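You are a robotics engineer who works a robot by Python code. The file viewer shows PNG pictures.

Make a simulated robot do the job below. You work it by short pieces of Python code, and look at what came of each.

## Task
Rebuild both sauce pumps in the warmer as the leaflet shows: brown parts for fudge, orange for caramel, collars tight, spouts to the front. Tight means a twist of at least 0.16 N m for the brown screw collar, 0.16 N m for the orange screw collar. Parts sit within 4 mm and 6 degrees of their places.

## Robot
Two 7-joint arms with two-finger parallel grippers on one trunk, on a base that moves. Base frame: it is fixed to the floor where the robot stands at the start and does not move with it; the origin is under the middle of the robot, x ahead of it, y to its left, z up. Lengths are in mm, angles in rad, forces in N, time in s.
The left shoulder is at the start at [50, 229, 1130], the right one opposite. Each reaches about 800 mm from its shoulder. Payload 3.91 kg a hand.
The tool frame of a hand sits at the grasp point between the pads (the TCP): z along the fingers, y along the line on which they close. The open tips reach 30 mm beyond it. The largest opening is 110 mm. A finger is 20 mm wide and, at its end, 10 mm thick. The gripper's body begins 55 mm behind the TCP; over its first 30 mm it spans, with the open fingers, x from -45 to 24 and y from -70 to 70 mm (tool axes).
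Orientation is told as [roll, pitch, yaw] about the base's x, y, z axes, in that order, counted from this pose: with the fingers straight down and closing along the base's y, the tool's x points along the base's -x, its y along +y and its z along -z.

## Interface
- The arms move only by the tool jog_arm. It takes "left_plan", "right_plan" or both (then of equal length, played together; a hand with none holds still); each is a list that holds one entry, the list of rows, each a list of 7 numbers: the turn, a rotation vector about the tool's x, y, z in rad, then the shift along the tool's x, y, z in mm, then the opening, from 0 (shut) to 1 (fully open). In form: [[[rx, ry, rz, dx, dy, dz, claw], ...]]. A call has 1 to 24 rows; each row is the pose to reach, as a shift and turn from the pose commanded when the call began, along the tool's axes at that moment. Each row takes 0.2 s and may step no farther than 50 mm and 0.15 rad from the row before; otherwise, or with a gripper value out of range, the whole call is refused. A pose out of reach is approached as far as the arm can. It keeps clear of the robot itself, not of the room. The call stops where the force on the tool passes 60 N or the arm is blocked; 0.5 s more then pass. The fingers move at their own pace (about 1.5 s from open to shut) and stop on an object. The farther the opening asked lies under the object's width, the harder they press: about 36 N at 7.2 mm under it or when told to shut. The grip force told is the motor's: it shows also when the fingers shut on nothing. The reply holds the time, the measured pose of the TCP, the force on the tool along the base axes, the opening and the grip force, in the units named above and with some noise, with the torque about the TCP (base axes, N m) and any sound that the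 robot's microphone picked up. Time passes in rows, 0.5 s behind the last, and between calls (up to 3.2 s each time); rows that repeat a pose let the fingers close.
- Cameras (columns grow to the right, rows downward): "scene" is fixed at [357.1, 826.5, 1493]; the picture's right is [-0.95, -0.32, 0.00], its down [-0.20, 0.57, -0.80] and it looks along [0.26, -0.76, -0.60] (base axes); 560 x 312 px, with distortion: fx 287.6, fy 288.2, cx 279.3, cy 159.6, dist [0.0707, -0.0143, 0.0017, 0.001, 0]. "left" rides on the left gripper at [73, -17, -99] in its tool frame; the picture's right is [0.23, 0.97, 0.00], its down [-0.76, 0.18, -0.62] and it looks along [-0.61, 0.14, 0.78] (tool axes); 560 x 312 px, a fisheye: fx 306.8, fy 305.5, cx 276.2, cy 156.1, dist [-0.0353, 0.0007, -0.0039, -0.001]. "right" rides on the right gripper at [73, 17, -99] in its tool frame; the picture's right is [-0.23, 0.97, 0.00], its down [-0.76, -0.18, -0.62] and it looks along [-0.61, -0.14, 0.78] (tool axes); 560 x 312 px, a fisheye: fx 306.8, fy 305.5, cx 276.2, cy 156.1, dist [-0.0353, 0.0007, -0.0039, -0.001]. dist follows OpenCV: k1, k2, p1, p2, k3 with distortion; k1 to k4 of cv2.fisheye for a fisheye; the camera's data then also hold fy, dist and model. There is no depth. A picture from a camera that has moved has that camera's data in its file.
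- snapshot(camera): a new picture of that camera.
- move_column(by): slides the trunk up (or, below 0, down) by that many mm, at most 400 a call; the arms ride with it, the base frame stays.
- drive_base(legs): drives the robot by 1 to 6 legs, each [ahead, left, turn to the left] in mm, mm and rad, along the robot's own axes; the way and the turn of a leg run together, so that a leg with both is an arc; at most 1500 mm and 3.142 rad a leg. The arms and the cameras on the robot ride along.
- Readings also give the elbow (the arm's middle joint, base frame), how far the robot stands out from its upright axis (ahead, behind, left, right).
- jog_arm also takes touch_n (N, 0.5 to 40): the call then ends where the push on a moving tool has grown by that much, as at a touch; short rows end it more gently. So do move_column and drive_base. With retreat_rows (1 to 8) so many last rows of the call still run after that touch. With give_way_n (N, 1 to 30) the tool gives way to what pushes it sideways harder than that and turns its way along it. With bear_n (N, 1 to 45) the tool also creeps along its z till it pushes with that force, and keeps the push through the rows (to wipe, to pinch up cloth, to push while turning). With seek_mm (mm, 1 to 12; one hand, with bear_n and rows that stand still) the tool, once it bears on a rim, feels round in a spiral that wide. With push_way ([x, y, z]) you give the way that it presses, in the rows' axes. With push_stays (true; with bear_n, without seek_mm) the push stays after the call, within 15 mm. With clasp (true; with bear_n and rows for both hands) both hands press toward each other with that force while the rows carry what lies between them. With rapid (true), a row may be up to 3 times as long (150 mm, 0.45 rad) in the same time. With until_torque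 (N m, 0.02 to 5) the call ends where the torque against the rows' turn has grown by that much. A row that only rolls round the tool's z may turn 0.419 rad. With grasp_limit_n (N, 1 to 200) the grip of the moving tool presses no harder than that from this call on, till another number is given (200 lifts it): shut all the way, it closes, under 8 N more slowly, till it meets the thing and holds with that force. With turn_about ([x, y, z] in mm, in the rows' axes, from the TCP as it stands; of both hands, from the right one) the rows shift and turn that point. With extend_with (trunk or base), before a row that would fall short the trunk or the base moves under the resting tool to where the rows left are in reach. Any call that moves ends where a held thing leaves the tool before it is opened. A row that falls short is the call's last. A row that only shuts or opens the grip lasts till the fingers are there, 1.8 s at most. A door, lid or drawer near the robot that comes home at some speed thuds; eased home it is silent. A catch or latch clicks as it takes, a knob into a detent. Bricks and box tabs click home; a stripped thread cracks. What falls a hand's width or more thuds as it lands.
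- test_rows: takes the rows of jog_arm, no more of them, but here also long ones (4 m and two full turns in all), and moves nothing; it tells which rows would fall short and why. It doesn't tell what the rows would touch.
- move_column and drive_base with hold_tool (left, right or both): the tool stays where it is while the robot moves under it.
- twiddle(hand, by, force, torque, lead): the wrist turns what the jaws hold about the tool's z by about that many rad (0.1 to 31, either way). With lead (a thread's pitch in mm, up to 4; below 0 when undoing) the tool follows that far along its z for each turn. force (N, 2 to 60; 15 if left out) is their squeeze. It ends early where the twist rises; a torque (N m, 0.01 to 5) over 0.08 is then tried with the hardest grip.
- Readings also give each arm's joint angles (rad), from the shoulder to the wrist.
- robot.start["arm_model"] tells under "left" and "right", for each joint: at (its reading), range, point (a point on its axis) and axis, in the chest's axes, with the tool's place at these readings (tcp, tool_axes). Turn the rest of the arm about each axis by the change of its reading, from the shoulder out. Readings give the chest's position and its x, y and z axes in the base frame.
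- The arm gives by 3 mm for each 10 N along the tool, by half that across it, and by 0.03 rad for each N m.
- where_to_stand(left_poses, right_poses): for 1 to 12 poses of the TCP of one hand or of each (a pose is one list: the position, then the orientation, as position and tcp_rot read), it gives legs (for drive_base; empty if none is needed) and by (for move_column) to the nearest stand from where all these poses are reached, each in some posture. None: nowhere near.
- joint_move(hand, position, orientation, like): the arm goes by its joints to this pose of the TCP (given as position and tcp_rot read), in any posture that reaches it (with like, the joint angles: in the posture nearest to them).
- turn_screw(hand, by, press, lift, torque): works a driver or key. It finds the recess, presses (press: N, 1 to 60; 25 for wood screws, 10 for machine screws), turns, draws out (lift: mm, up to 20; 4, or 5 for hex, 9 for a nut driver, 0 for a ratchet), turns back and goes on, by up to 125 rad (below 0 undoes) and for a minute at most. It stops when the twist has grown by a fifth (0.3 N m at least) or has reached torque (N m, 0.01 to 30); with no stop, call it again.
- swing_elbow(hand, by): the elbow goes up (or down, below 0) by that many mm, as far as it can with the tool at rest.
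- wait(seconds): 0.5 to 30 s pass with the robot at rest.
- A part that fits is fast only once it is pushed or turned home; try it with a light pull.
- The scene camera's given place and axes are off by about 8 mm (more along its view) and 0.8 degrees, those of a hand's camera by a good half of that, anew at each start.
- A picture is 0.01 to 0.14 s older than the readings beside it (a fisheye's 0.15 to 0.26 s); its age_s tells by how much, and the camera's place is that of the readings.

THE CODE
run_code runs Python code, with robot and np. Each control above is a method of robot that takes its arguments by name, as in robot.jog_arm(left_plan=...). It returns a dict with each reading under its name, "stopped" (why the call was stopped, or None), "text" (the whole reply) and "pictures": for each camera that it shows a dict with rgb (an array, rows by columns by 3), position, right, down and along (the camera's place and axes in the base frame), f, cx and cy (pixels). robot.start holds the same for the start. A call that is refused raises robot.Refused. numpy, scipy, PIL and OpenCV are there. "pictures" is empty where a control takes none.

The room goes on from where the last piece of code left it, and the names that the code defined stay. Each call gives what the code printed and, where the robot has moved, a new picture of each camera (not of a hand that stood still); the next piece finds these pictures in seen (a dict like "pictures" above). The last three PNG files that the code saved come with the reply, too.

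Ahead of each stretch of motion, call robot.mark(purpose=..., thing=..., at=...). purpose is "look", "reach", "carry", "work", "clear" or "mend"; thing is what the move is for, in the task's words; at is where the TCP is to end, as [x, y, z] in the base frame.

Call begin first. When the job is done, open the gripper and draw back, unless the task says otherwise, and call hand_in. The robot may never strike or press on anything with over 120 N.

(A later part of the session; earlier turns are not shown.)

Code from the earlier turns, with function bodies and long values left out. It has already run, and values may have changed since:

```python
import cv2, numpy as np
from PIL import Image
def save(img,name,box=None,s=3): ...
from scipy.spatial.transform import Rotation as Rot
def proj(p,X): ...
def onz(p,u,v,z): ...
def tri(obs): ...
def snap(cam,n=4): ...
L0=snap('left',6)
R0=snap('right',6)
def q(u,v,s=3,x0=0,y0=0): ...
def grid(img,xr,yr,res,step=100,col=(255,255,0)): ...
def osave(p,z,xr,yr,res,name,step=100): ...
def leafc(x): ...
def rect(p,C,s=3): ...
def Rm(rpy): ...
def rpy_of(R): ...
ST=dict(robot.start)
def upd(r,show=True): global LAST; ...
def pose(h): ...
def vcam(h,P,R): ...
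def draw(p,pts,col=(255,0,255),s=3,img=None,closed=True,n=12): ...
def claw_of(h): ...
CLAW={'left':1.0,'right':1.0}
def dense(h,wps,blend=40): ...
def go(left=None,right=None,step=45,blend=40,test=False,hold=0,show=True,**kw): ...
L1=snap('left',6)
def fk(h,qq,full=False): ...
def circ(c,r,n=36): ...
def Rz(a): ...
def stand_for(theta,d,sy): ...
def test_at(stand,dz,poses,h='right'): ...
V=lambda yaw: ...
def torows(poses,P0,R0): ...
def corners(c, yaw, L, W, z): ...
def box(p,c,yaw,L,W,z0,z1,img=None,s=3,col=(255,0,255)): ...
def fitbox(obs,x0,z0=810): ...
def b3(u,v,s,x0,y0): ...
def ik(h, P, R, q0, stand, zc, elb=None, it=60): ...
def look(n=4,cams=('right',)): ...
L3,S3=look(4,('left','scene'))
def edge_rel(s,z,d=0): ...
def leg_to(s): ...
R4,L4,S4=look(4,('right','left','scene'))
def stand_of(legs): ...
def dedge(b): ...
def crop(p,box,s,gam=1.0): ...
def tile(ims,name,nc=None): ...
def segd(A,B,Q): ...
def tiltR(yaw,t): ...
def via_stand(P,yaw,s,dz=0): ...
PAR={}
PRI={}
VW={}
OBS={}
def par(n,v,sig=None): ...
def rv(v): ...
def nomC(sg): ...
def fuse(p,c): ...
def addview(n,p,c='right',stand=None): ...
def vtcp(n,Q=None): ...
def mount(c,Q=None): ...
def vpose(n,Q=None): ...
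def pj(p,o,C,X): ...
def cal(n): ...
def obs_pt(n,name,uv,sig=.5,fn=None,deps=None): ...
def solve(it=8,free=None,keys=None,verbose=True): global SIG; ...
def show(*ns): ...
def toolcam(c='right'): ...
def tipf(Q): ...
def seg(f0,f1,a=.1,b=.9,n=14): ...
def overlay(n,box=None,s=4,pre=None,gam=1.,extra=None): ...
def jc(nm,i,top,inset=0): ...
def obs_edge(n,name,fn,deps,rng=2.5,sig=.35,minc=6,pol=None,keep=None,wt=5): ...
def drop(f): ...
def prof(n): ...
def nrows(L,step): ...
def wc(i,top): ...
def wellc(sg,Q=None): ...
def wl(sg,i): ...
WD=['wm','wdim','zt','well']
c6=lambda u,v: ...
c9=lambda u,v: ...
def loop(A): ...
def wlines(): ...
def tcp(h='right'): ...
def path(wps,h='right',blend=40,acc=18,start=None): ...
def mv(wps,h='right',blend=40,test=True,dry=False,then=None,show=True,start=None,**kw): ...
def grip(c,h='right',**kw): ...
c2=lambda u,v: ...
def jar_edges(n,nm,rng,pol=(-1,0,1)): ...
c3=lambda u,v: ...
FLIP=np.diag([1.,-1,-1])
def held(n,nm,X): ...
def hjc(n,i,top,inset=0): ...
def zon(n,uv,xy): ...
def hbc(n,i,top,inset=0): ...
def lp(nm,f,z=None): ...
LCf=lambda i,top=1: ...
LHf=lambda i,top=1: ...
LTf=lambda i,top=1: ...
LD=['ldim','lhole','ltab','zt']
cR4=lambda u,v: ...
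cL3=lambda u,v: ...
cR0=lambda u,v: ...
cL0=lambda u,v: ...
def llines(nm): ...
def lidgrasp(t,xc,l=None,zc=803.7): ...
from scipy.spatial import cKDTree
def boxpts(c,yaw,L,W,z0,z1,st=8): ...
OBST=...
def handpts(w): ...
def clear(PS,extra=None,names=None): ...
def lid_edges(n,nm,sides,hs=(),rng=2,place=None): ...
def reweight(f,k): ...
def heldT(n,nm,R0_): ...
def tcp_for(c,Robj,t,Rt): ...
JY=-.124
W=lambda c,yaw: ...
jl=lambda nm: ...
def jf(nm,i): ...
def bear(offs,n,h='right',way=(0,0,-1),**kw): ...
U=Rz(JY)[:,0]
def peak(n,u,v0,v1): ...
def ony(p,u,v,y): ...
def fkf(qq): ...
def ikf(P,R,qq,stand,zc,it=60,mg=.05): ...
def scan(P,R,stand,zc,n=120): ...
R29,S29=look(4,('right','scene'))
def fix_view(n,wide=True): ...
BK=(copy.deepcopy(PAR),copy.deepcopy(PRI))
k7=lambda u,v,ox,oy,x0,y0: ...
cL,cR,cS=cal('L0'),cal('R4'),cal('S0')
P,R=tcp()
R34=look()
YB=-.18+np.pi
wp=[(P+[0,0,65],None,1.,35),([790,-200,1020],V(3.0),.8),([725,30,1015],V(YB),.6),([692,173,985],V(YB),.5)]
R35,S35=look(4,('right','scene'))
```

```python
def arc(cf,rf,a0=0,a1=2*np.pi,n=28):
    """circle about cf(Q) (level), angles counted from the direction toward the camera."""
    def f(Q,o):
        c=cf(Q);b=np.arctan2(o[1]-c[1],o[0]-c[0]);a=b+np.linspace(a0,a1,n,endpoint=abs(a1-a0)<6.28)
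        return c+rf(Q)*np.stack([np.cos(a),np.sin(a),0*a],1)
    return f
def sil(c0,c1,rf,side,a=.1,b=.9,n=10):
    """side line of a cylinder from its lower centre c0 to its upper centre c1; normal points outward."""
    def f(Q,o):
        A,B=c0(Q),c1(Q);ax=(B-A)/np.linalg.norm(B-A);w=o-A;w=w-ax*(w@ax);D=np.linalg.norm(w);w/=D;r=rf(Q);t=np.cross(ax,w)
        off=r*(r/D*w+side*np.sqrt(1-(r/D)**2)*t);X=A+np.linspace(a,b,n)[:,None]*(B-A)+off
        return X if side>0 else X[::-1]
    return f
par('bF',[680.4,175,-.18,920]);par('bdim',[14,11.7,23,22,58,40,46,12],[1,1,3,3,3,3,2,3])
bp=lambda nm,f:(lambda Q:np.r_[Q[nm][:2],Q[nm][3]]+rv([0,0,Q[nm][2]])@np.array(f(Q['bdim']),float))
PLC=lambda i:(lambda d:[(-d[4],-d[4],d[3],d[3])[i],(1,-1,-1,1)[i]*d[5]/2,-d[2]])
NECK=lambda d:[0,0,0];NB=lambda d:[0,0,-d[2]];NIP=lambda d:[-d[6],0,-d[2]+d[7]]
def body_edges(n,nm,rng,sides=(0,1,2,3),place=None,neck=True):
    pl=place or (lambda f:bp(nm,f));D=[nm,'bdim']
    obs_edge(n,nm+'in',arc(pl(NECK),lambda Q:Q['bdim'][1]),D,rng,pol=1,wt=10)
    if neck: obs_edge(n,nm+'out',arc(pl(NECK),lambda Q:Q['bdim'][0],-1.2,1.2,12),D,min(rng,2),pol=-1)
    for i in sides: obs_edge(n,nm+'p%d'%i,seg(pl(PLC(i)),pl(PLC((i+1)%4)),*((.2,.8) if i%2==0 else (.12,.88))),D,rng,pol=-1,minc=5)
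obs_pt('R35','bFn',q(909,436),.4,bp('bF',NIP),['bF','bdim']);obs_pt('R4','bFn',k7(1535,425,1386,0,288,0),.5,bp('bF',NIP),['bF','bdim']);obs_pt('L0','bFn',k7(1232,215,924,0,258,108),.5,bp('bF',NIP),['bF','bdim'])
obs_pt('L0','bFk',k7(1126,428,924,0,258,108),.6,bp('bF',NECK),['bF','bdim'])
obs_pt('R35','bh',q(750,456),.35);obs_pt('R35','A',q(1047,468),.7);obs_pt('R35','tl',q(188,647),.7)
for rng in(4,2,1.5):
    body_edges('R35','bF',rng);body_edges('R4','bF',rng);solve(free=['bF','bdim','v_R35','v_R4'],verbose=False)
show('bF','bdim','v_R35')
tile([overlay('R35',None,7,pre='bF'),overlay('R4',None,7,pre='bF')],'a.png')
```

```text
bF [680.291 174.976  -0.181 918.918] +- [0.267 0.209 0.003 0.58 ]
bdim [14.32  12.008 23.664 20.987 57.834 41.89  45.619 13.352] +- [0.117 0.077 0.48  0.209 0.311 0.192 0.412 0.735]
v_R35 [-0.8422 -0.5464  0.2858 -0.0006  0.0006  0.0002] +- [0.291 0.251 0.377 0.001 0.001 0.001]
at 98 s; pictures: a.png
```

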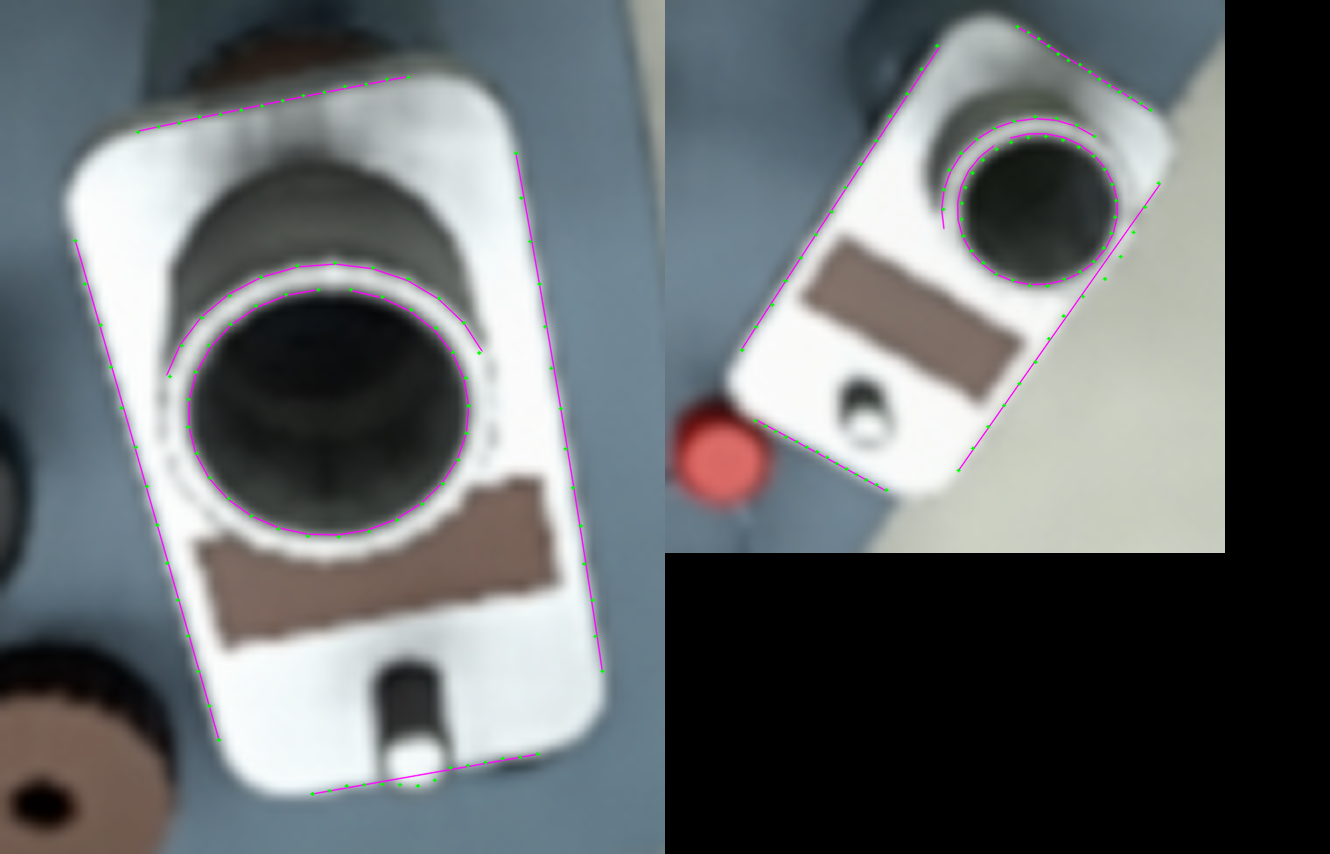

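```python
def rel(n,T): return tcp()[0]+(np.array(T,float)-vtcp(n)[0])
def relR(n,R): return R@vtcp(n)[1].T@tcp()[1]
b=PAR['bF'];G=np.r_[b[:2],929.5];Gr=rel('R35',G)
mv([(Gr+[0,0,28],relR('R35',V(b[2]+np.pi)),.42,25),(Gr,None,.4,14)],blend=15)
R36=look();addview('R36',R36);fix_view('R36')
for rng in(6,2,1.5): body_edges('R36','bF',rng,sides=(2,));solve(free=['v_R36'],verbose=False)
P,R=vtcp('R36');e=R.T@(PAR['bF'][[0,1,3]]-P);print('neck in tool',e.round(1),PAR['v_R36'].round(3))
Image.fromarray(overlay('R36',(200,20,380,210),5)).save('a.png')
if np.abs(e[:2]).max()<2: grip(0.)
```

```text
t=99.0 stop=None
 l p=[351.1, 644.6, 1105.8] rot=[-0.001, -0.004, 0.638] F=[0.1, -0.1, -0.4] M=[0.0, 0.05, -0.02] w=110.1 g=0.1
 r p=[680.5, 175.6, 929.7] rot=[0.0, 0.001, 2.959] F=[-1.1, -0.2, -0.5] M=[-0.01, -0.01, 0.05] w=43.6 g=0.1
 right joints allow a turn about the tool's z of: [0.873, -5.061]
 stops so far: 2
 rows 5 off [-0.5 -0.5  0.1] [-0.    -0.001 -0.001] q [-0.941, 2.496, 0.62, 2.159, -1.389, 0.88, 2.021] elbow [722.9, -57.0, 1308.2]
cam in tool [ 75.1  17.7 -97.8] in fk [ 74.2  16.2 -98.6] rot [-0.4797 -0.6047  1.7222] [-0.4799 -0.6047  1.7244]
neck in tool [-0.2  0.2 10. ] [-0.456  0.369 -0.496 -0.     0.    -0.   ]
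t=99.8 stop=None
 l p=[351.1, 644.6, 1105.8] rot=[-0.001, -0.004, 0.638] F=[-1.1, 0.5, 0.2] M=[-0.03, 0.01, -0.02] w=110.1 g=0.1
 r p=[680.5, 175.6, 929.7] rot=[0.0, 0.001, 2.959] F=[-0.2, 0.0, 0.3] M=[0.02, -0.02, 0.01] w=28.6 g=35.6
 right joints allow a turn about the tool's z of: [0.873, -5.061]
 stops so far: 2
at 100 s; pictures: scene, right, a.png
```

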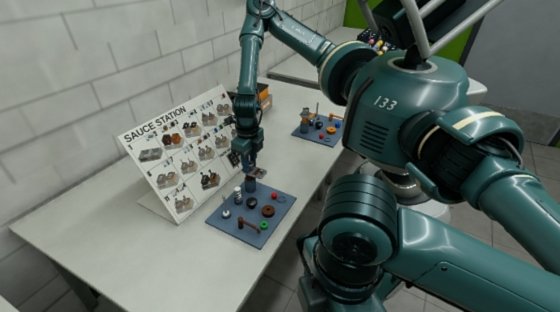

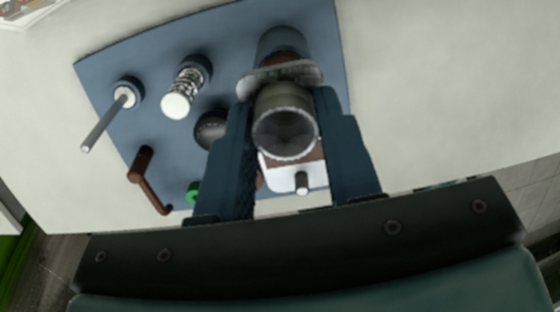

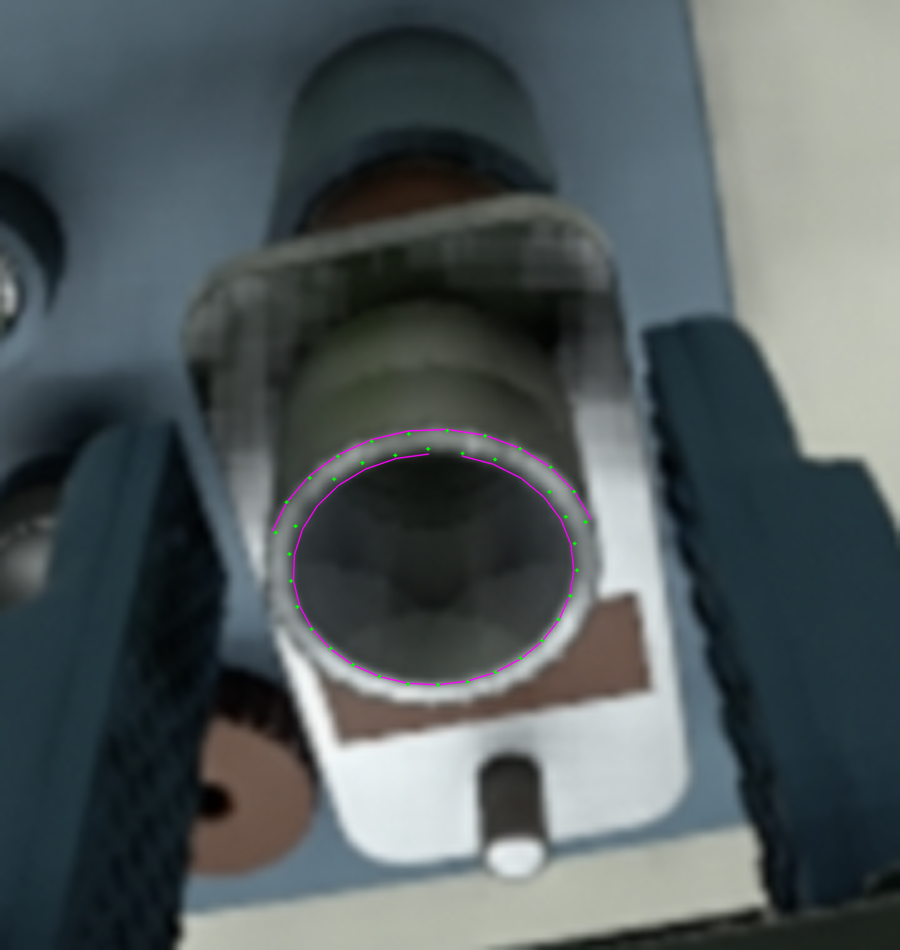

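```python
P,R=tcp();lF=PAR['lF'];HF=np.r_[lF[:2],920]+Rz(lF[2])@[12.1,0,0];print(HF)
YF=-.126+np.pi
wp=[(P+[0,0,85],None,None,22),([745,10,1072],V(3.0)),([900,-215,1078],V(YF)),([HF[0],HF[1],1060],V(YF),None,20)]
bodypts=np.r_[boxpts([0,0],0,30,30,10,127),boxpts([-18,0],0,80,42,33,39)]
OBST['lidC']=np.r_[boxpts(wellc(-1),-.123,124,104,913,921),boxpts(wellc(-1)+51*U[:2],-.123,12,38,920,940)]
clear([(a,b,.26) for a,b,c in path(wp,blend=30)[0]],bodypts)
robot.mark(purpose='carry',thing='fudge pump body',at=[float(HF[0]),float(HF[1]),960])
mv(wp,blend=30)
R37,S37=look(4,('right','scene'));addview('R37',R37)
Image.fromarray(overlay('R37',(150,0,480,220),5,gam=.6,extra=llines('lF')[1:4:2])).save('a.png')
```

```text
[ 936.93565274 -230.55976815  920.        ]
19 {'leaf': (20, 10), 'jarF': (20, 18), 'jarC': (88, 18), 'warmer': (66, 18), 'bodyR': (199, 11), 'lidF': (12, 18), 'lidC': (85, 18)}
t=104.1 stop=None
 l p=[351.3, 644.5, 1105.9] rot=[-0.001, -0.004, 0.638] F=[0.4, -0.1, -0.4] M=[-0.04, 0.02, 0.01] w=110.1 g=0.2
 r p=[937.7, -228.0, 1061.2] rot=[0.0, -0.001, 3.018] F=[0.9, 0.6, -2.4] M=[0.02, 0.02, 0.04] w=28.5 g=36.3
 right joints allow a turn about the tool's z of: [2.618, -3.316]
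 stops so far: 2
 rows 19 off [0.6 2.2 0.4] [-0.001  0.001  0.003] q [-0.621, 1.607, 0.864, 1.145, -1.648, 1.805, 0.346] elbow [646.4, -273.9, 1181.8]
cam in tool [ 73.9  17.6 -97. ] in fk [ 74.1  17.1 -98.4] rot [-0.4799 -0.6002  1.7233] [-0.4781 -0.6034  1.7234]
at 104 s; pictures: scene, right, a.png
```

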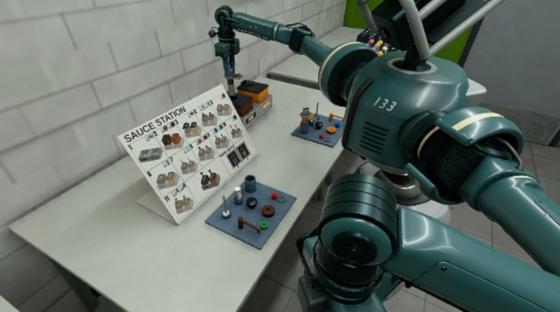

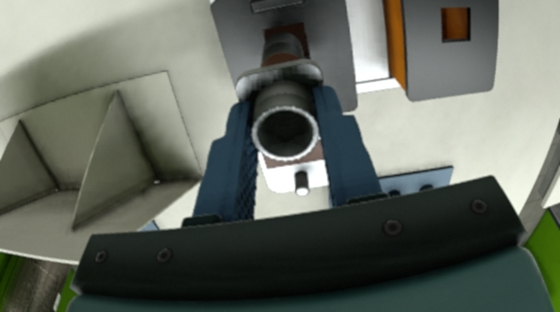

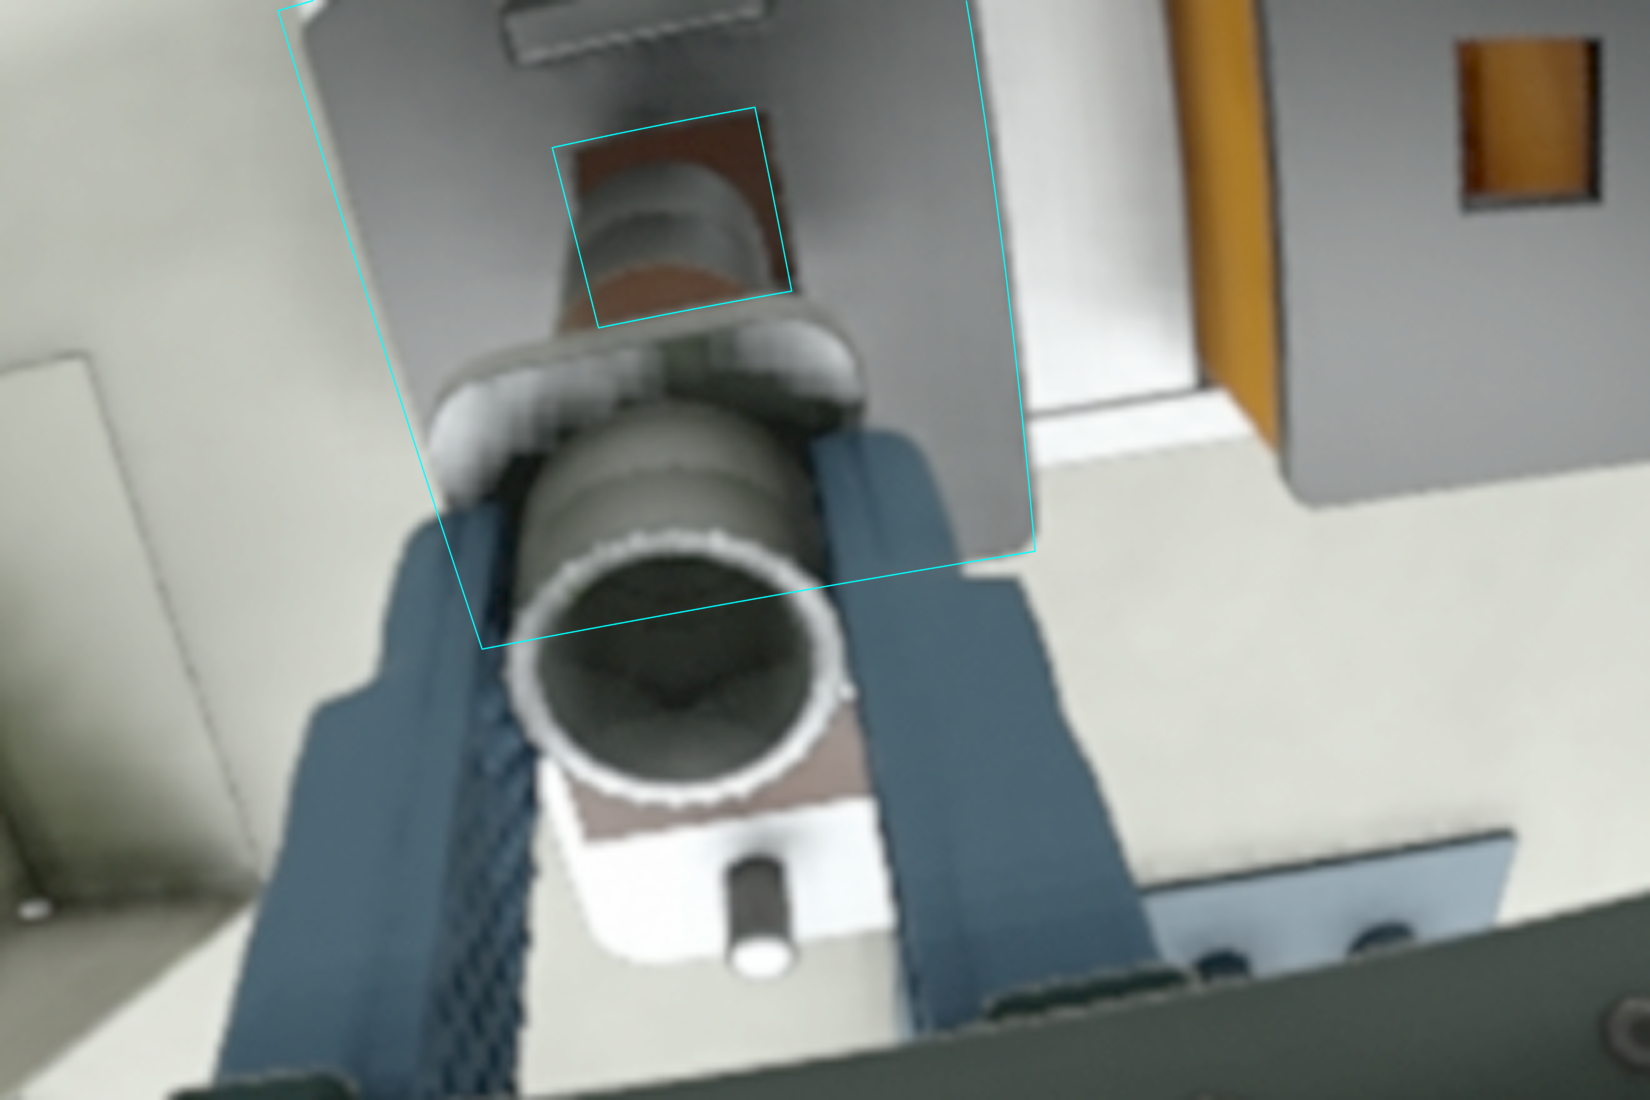

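```python
n='R37'
par('lC',[905.6,-380.1,-.124,920.],[2,2,.02,.7]);PRI['lF']=(np.array([925,-230,-.128,920.]),np.array([2,2,.02,.7]))
def lid_top(n,nm,S,H,rng,pol=1,hpol=None):
    for i,a,b in S: obs_edge(n,nm+'s%d'%i,seg(lp(nm,LCf(i)),lp(nm,LCf((i+1)%4)),a,b),[nm]+LD,rng,pol=pol)
    for i,a,b in H: obs_edge(n,nm+'h%d'%i,seg(lp(nm,LHf(i)),lp(nm,LHf((i+1)%4)),a,b,8),[nm]+LD,rng,pol=hpol or (.3,.7,1),minc=4)
drop(lambda k:k[1].startswith('lFh') and k[0] in('R32','R33'))
par('hbF',[0,0,10.3,0,0,0],[1,.5,1,.01,.01,.01]);par('blen',[116.5,14.4],[1.,.4])
def heldF(n,nm,R0_=FLIP):
    def place(f):
        def g(Q):
            P,R=vtcp(n,Q);h=Q[nm];return P+R@(h[:3]+rv(h[3:])@R0_@np.array(f(Q['bdim']),float))
        return g
    return place
def hbody(n,nm,rng):
    pl=heldF(n,nm);top=pl(NECK);bot=lambda Q:pl(lambda d:[0,0,-Q['blen'][0]])(Q)
    obs_edge(n,nm+'in',arc(top,lambda Q:Q['bdim'][1]),[nm,'bdim'],rng,pol=1,wt=10)
    obs_edge(n,nm+'bot',arc(bot,lambda Q:Q['blen'][1],-1.25,1.25,16),[nm,'blen'],rng,pol=(.3,-.5,-.8),minc=2,wt=10)
    obs_edge(n,nm+'p0',seg(pl(PLC(0)),pl(PLC(1)),.15,.4,6),[nm,'bdim'],rng,pol=-1,minc=3)
    obs_pt(n,nm+'n',NIPUV,.4,pl(NIP),[nm,'bdim'])
NIPUV=q(762,957,5,150,0)
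for rng in(3,1.5):
    lid_top(n,'lF',[(1,.08,.85),(3,.1,.62)],[(2,.1,.9),(1,.2,.9)],rng);lid_top(n,'lC',[(0,.1,.9),(1,.08,.8)],[(0,.1,.9),(1,.1,.9),(2,.1,.9),(3,.1,.9)],rng)
    obs_edge(n,'woN',seg(wc(0,1),wc(1,1),.44,.56,8),WD,rng,pol=-1,minc=3);obs_edge(n,'wcL',seg(wl(-1,3),wl(-1,0),.2,.95),WD,rng,pol=1)
    hbody(n,'hbF',rng);solve(free=['lF','lC','hbF','blen','v_R37'],verbose=False)
show('lF','lC','hbF','blen','v_R37')
def hole(nm): l=PAR[nm];return np.r_[l[:2],l[3]]+Rz(l[2])@[12.1,0,0]
bot=heldF(n,'hbF')(lambda d:[0,0,-PAR['blen'][0]])(PAR);top=heldF(n,'hbF')(NECK)(PAR);nip=heldF(n,'hbF')(NIP)(PAR)
print('hole',hole('lF').round(1),'bottom',bot.round(1),'top',top.round(1),'yaw',np.arctan2(*(top-nip)[[1,0]]).round(3))
Image.fromarray(overlay(n,(200,0,510,200),6,gam=.6)).save('a.png')
```

```text
lF [ 924.466 -229.926   -0.133  920.016] +- [0.388 1.986 0.013 0.698]
lC [ 904.395 -381.49    -0.122  919.356] +- [0.33  0.332 0.005 0.497]
hbF [-0.243 -0.262 10.391 -0.005  0.003  0.   ] +- [0.279 0.101 0.392 0.002 0.002 0.005]
blen [115.2    13.964] +- [0.911 0.271]
v_R37 [ 0.3459  0.4116  0.105   0.0001 -0.0001  0.0001] +- [0.309 0.248 0.406 0.001 0.001 0.001]
hole [ 936.5 -231.5  920. ] bottom [ 938.  -228.5  934.9] top [ 937.8 -227.8 1050.1] yaw -0.122
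at 104 s; pictures: a.png
```

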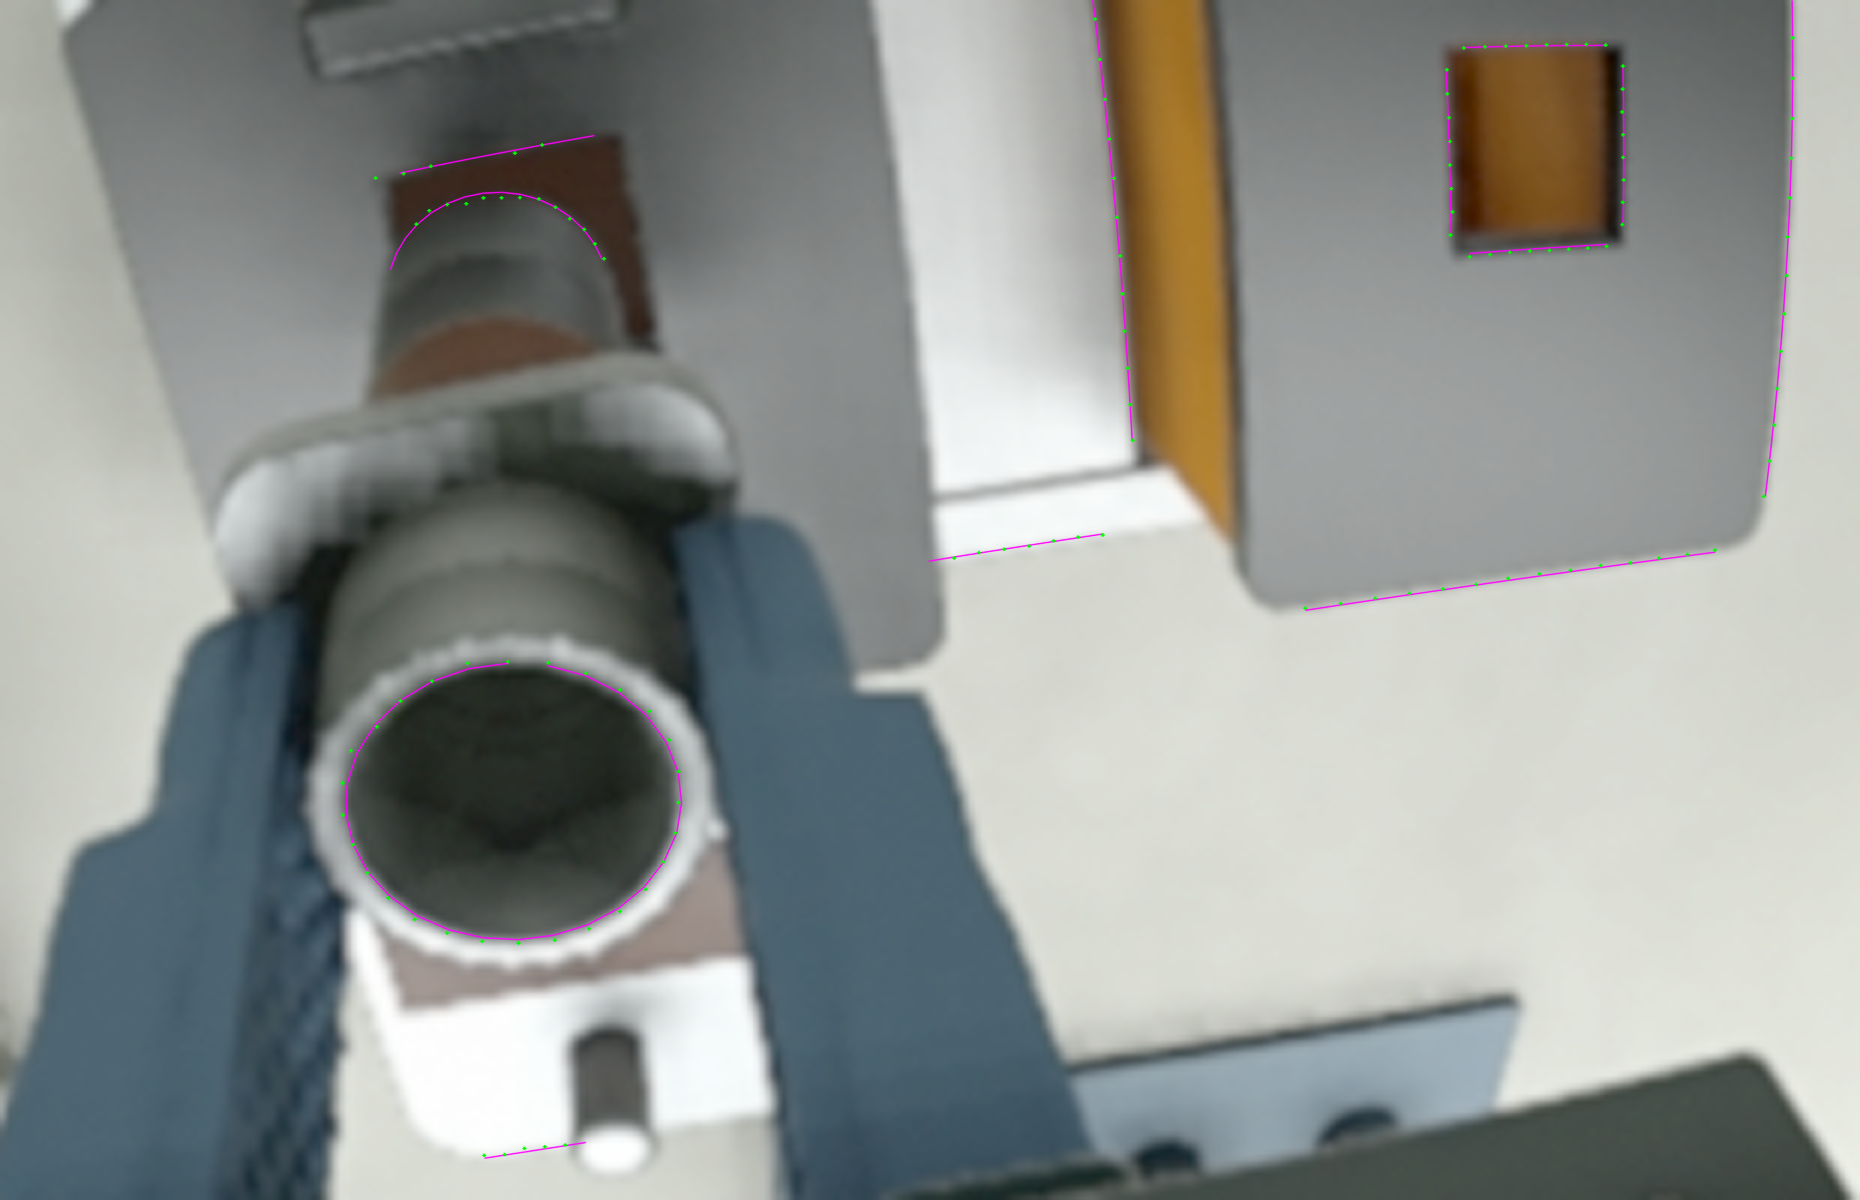

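```python
PAR['lF'][1]-=1.5
for rng in(5,2,1.5):
    lid_top(n,'lF',[(1,.08,.85),(3,.1,.62),(0,.86,.93)],[(2,.1,.9),(1,.2,.9)],rng);solve(free=['lF','v_R37'],verbose=False)
show('lF');print([k for k in OBS if k[0]==n and k[1].startswith('lF')])
bot=heldF(n,'hbF')(lambda d:[0,0,-PAR['blen'][0]])(PAR)
d=hole('lF')-bot;print('hole',hole('lF').round(1),'bottom',bot.round(1),'d',d.round(1))
Image.fromarray(overlay(n,(200,0,380,130),6,gam=.6)).save('a.png')
```

```text
lF [ 924.361 -230.001   -0.131  919.511] +- [0.25  0.186 0.003 0.394]
[('R37', 'lFh2'), ('R37', 'lFs1'), ('R37', 'lFs3'), ('R37', 'lFs0'), ('R37', 'lFh1')]
hole [ 936.4 -231.6  919.5] bottom [ 938.  -228.5  935. ] d [ -1.7  -3.1 -15.5]
at 104 s; pictures: a.png
```

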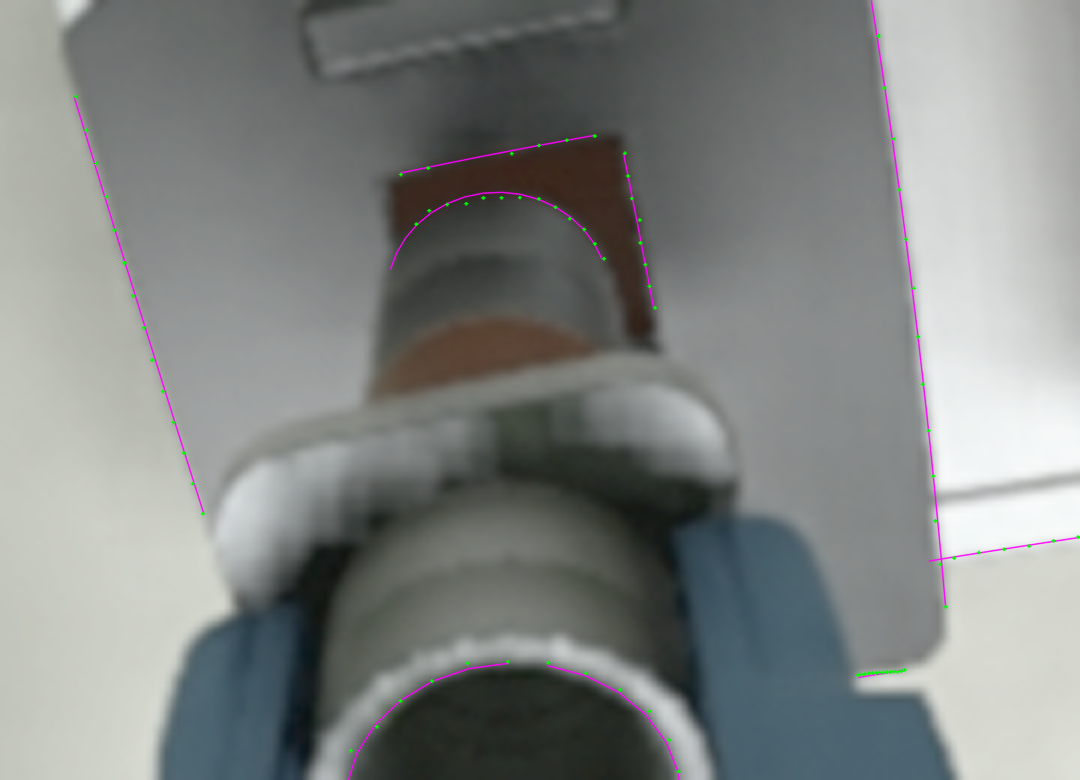

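```python
CM={}
def cm_reset(sp=1.2,sr=.003):
    P,R=tcp();CM.update(P=P,R=R,C=np.diag([sp**2]*3+[sr**2]*3))
def cm_meas(sp=1.1,sr=.003):
    P,R=tcp();y=np.r_[P-CM['P'],Rot.from_matrix(R@CM['R'].T).as_rotvec()];K=CM['C']@np.linalg.inv(CM['C']+np.diag([sp**2]*3+[sr**2]*3))
    d=K@y;CM['P']=CM['P']+d[:3];CM['R']=rv(d[3:])@CM['R'];CM['C']=(np.eye(6)-K)@CM['C'];return y
def cm_move(P,R):
    D=P-CM['P'];F=np.eye(6);F[:3,3:]=-np.array([[0,-D[2],D[1]],[D[2],0,-D[0]],[-D[1],D[0],0]])
    CM.update(P=np.array(P,float),R=R,C=F@CM['C']@F.T+np.diag([.1**2]*3+[.0002**2]*3))
def cm_loose(dirn,s=20):
    dirn=np.array(dirn,float);dirn/=np.linalg.norm(dirn);CM['C'][:3,:3]+=s*s*np.outer(dirn,dirn)+.5**2*np.eye(3)
def mv(wps,blend=40,test=True,dry=False,then=None,show=True,pts=None,w=None,lim=None,**kw):
    h='right';PS,base=path(wps,h,blend,start=(CM['P'],CM['R']))
    if then is not None: PS.append((*PS[-1][:2],then))
    n=len(PS)
    if lim is not None:
        for k,X in OBST.items():
            T=cKDTree(X);d=min(T.query((handpts(w or c*110) if pts is None else np.r_[handpts(w or c*110),pts])@R.T+P)[0].min() for P,R,c in PS)
            if d<(max(lim,30) if k=='leaf' else lim): raise RuntimeError('near %s: %.0f'%(k,d))
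    if test or dry:
        k=int(np.ceil(n/24));r=robot.test_rows(right_plan=[torows(PS[::-1][::k][::-1],*base)])
        if dry or 'every row' not in r['text']:
            print(n,'rows (each %d):'%k,r['text'])
            if dry: return r
            raise RuntimeError('not in reach')
    m=int(np.ceil(n/np.ceil(n/24)))
    for i in range(0,n,m):
        r=robot.jog_arm(right_plan=[torows(PS[i:i+m],CM['P'],CM['R'])],**kw);upd(r,False)
        e=PS[min(i+m,n)-1];CLAW[h]=e[2]
        if r['stopped']:
            if 'row\'s line' in r['stopped']:
                P=tcp()[0];A=np.array([CM['P']]+[p[0] for p in PS[i:i+m]]);j=int(r['stopped'].split('row ')[1].split()[0]);t=A[j]-A[j-1]
                u=(P-A[j-1])@t/(t@t+1e-9);cm_move(A[j-1]+u*t,PS[i+j-1][1]);cm_loose(t);CLAW[h]=PS[i+j-1][2];y=cm_meas(1.5,.005)
            else: cm_reset();y=np.zeros(6)
            break
        cm_move(*e[:2])
        if i+m>=n: y=cm_meas()
    if show: brief(r);print('   rows',n,'off',y[:3].round(1),y[3:].round(3))
    return r
def brief(r):
    known=('time','left','right_','right joints','trunk','robot x','stands','chest','stops so','stopped')
    print('t=%s p=%s rot=%s F=%s M=%s w=%s g=%s\n   q=%s el=%s'%tuple(r[k] for k in('time','right_position','right_tcp_rot','right_wrist_force','right_moment','right_gripper_width','right_gripper_force','right_joint angles','right_elbow')),*(['\n   STOP: '+r['stopped'][:110]] if r['stopped'] else []),*['\n   '+l for l in r['text'].split('\n') if not l.startswith(known)])
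def grip(c,**kw):
    r=upd(robot.jog_arm(right_plan=[[[0,0,0,0,0,0,float(c)]]],**kw),False);CLAW['right']=c;print('grip w',r['right_gripper_width'],'g',r['right_gripper_force'],'F',r['right_wrist_force'],r['stopped'] or '');return r
def view(n,k=4,wide=False):
    p=snap('right',k);P,R=pose('right');Pf,Rf=fk('right',ST['right_joint angles']);C=np.array(ST['chest axes']).T
    p['tcp']=(P,R);p['fk']=(C@Pf+ST['chest position'],C@Rf);p['cmd']=(CM['P'].copy(),CM['R'].copy());p['width']=ST['right_gripper_width'];addview(n,p)
    if wide: fix_view(n)
    return p
def aim(n,d,keep=.7):
    """commanded place that shifts the true tool of view n by d; part of the present tracking error is taken to stay."""
    e=vtcp(n)[0]-CM['P'];return vtcp(n)[0]+np.array(d,float)-keep*e
cm_reset()
mv([(CM['P']+[d[0],d[1],-6],None,None,5),(CM['P']+[d[0],d[1],-10.5],None,None,4)],blend=2)
n='R38';view(n)
for rng in(3,1.5):
    lid_top(n,'lF',[(1,.12,.85),(3,.1,.55)],[(2,.1,.9)],rng);lid_top(n,'lC',[(0,.1,.9),(1,.08,.8)],[(0,.1,.9),(1,.1,.9),(2,.1,.9),(3,.1,.9)],rng);fix_view(n)
    solve(free=['v_'+n],verbose=False)
bot=heldF(n,'hbF')(lambda d:[0,0,-PAR['blen'][0]])(PAR);d=hole('lF')-bot;print('d',d.round(1),PAR['v_'+n].round(3))
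Image.fromarray(overlay(n,(200,0,380,130),6,gam=.6)).save('a.png')
```

```text
t=105.4 p=[935.5, -233.9, 1050.4] rot=[0.0, -0.001, 3.018] F=[-0.3, 0.4, -1.7] M=[-0.03, 0.01, -0.02] w=28.5 g=36.0
   q=[-0.621, 1.585, 0.855, 1.157, -1.66, 1.791, 0.34] el=[649.6, -277.7, 1177.7]
   rows 4 off [-0.3 -1.8  0. ] [-0.001  0.     0.001]
d [-0.3  2.6 -4.9] [ 0.802 -0.145 -0.065 -0.     0.    -0.   ]
at 105 s; pictures: scene, right, a.png
```

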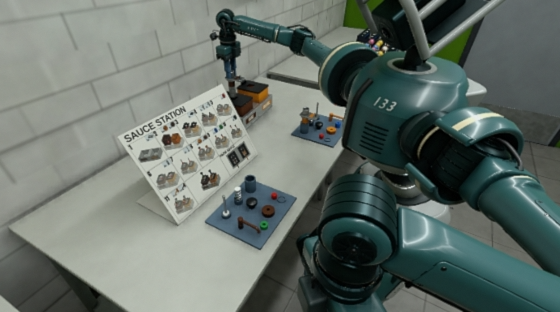

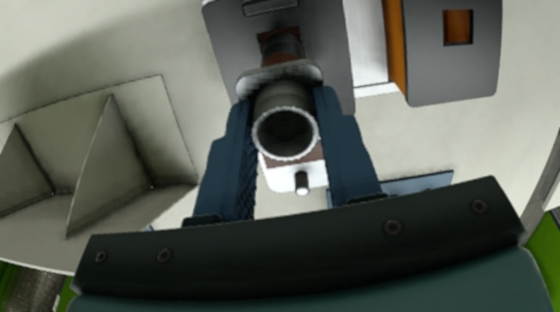

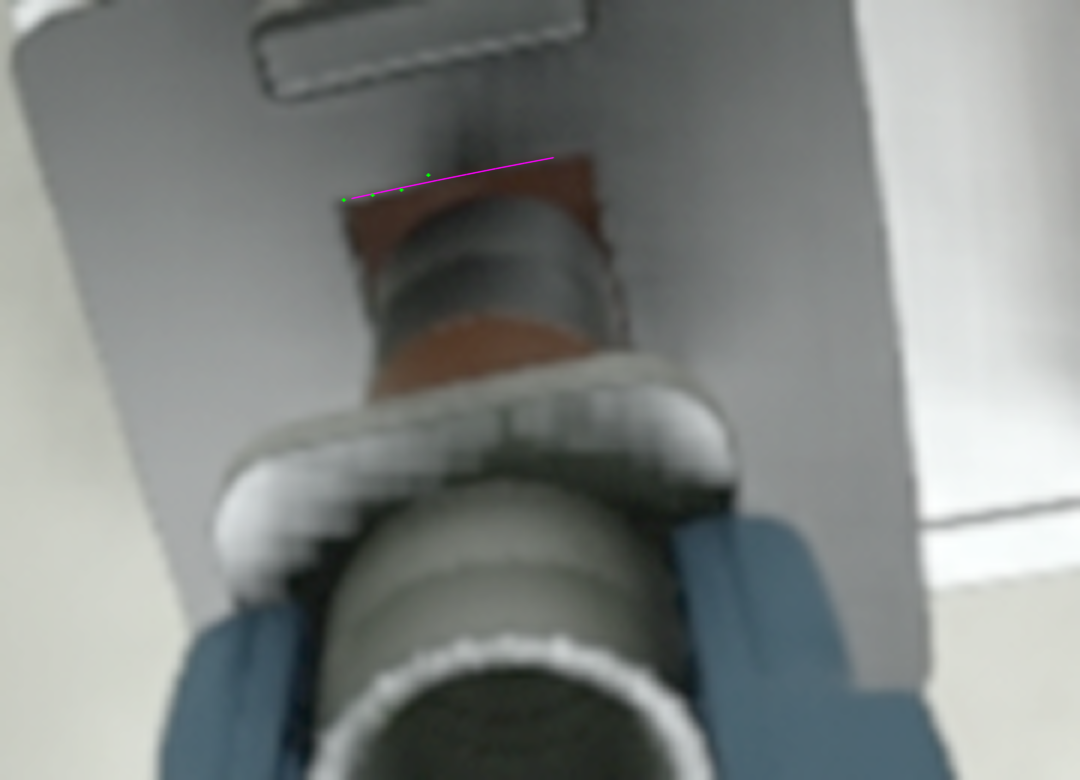

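```python
CM['P']=np.array([935.7,-233.6,1050.0]);CM['C']=np.diag([.6**2]*3+[.002**2]*3)
T=aim(n,[d[0],d[1],0],.2);Rt=Rz(-.006)@CM['R'];print(T)
mv([([T[0],T[1],1048],Rt,None,2),([T[0],T[1],1036],None,None,5),([T[0],T[1],952],None,None,10)],blend=1,touch_n=5)
n='R39';view(n);save(VW[n]['p']['rgb'][:230,100:520],'a.png',None,4)
```

```text
[ 936.24054071 -230.98742782 1049.96515442]
t=109.9 p=[937.5, -231.1, 968.6] rot=[0.001, 0.003, 3.01] F=[0.1, -1.1, 0.8] M=[0.01, 0.01, 0.01] w=28.5 g=36.1
   q=[-0.707, 1.545, 0.7, 1.19, -1.588, 1.557, 0.368] el=[638.2, -282.7, 1163.3] 
   STOP: stopped in row 13 (right hand): the force on the tool changed by as much as was asked; the commanded pose now 
   rows 14 off [0.4 0.2 0. ] [ 0.    -0.003 -0.003]
at 110 s; pictures: scene, right, a.png
```

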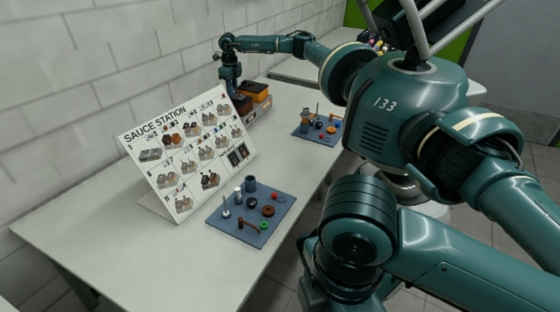

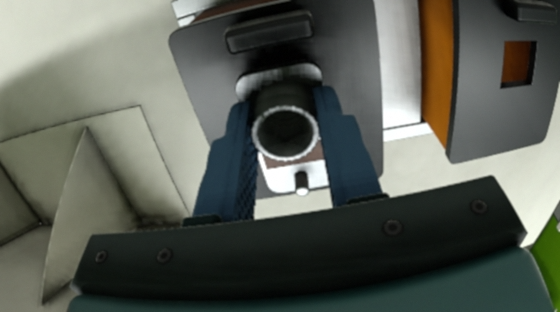

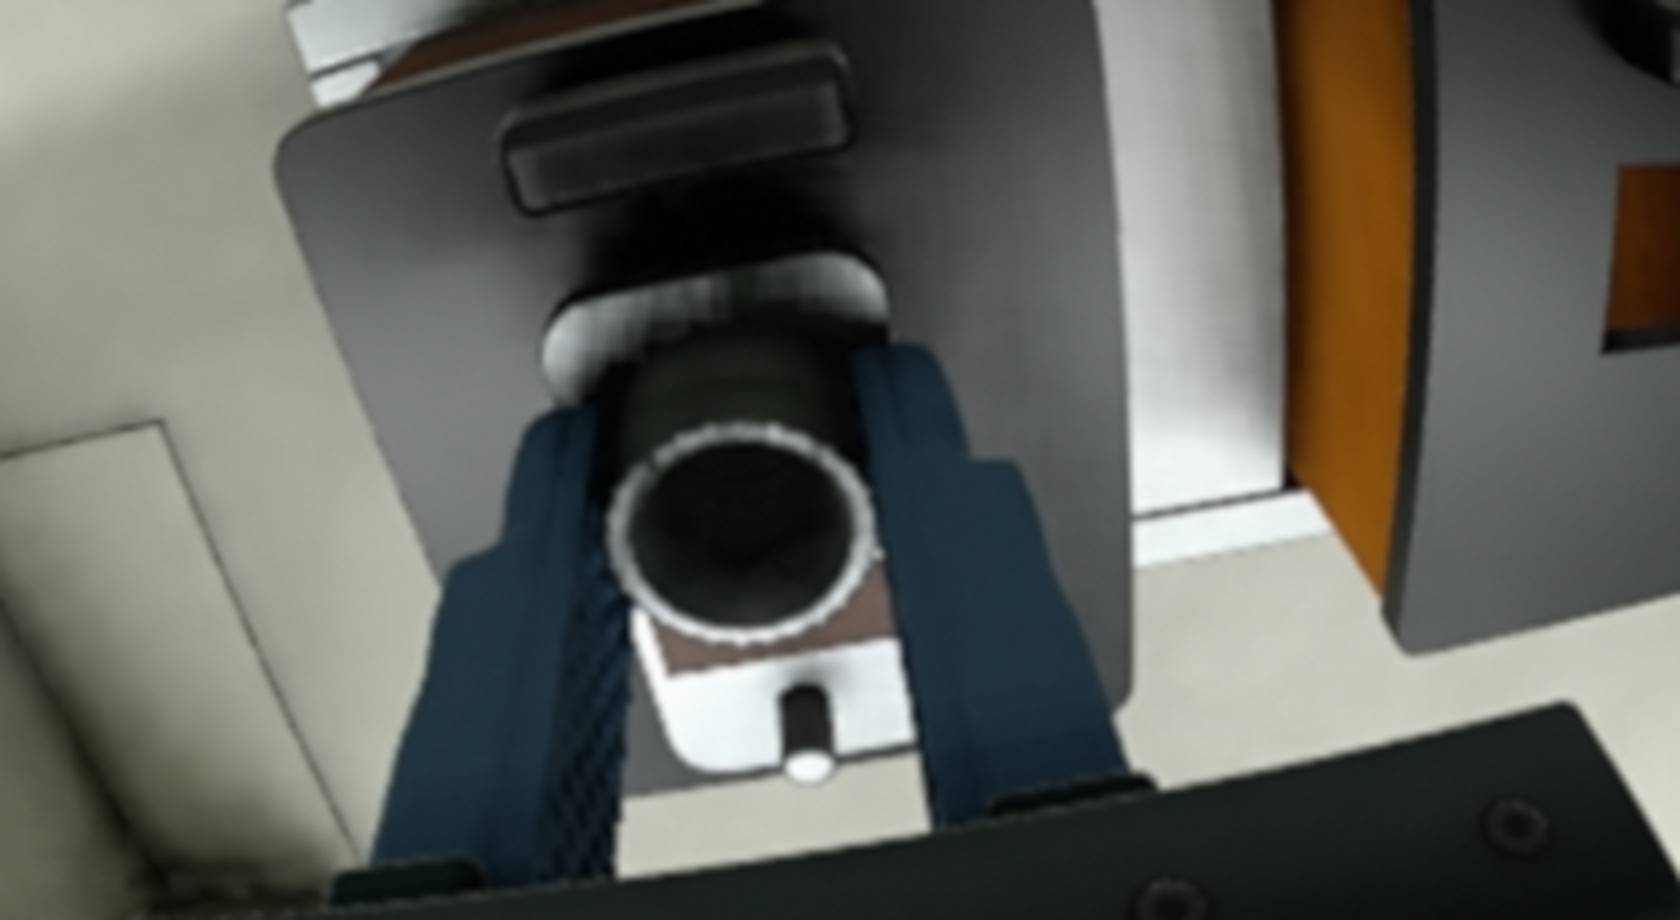

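```python
fix_view(n)
for rng in(4,2,1.5):
    lid_top(n,'lF',[(1,.08,.9),(3,.08,.5),(2,.6,.9),(0,.3,.4)],[],rng,pol=None);lid_top(n,'lC',[(0,.1,.4)],[(0,.1,.6),(3,.1,.9),(2,.4,.9)],rng)
    obs_edge(n,'woN',seg(wc(0,1),wc(1,1),.46,.56,8),WD,rng,pol=-1,minc=3);obs_edge(n,'wcL',seg(wl(-1,3),wl(-1,0),.2,.95),WD,rng,pol=1)
    pl=heldF(n,'hbF');obs_edge(n,'hbFin',arc(pl(NECK),lambda Q:Q['bdim'][1]),['hbF','bdim'],rng,pol=1,wt=10);obs_pt(n,'hbFn',q(809,765,4,100,0),.4,pl(NIP),['hbF','bdim'])
    obs_edge(n,'hbFp2',seg(pl(PLC(2)),pl(PLC(3)),.22,.78),['hbF','bdim'],rng,pol=-1)
    drop(lambda k:k[0] in('R37','R38') and k[1].startswith('lF'))
    solve(free=['v_'+n,'lF','hbF'],verbose=False)
show('lF','hbF','v_'+n)
top=pl(NECK)(PAR);nip=pl(NIP)(PAR);bs=pl(lambda d:[0,0,-38])(PAR)
print('hole',hole('lF').round(1),'boss',bs.round(1),'d(u,v)',(Rz(-JY)@(hole('lF')-bs)).round(1),'yaw',np.arctan2(*(top-nip)[[1,0]]).round(3))
Image.fromarray(overlay(n,(150,0,560,220),4,gam=.6)).save('a.png')
```

```text
lF [ 924.342 -229.29    -0.134  919.619] +- [0.315 0.214 0.003 0.316]
hbF [ 0.321 -0.194  9.645 -0.004  0.001 -0.001] +- [0.139 0.065 0.22  0.002 0.001 0.003]
v_R39 [ 0.4708  0.4808 -0.6732  0.0008  0.0028  0.0007] +- [0.317 0.265 0.302 0.002 0.001 0.002]
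hole [ 936.3 -230.9  919.6] boss [ 937.3 -230.2  919.8] d(u,v) [-0.9 -0.9 -0.2] yaw -0.129
at 110 s; pictures: a.png
```

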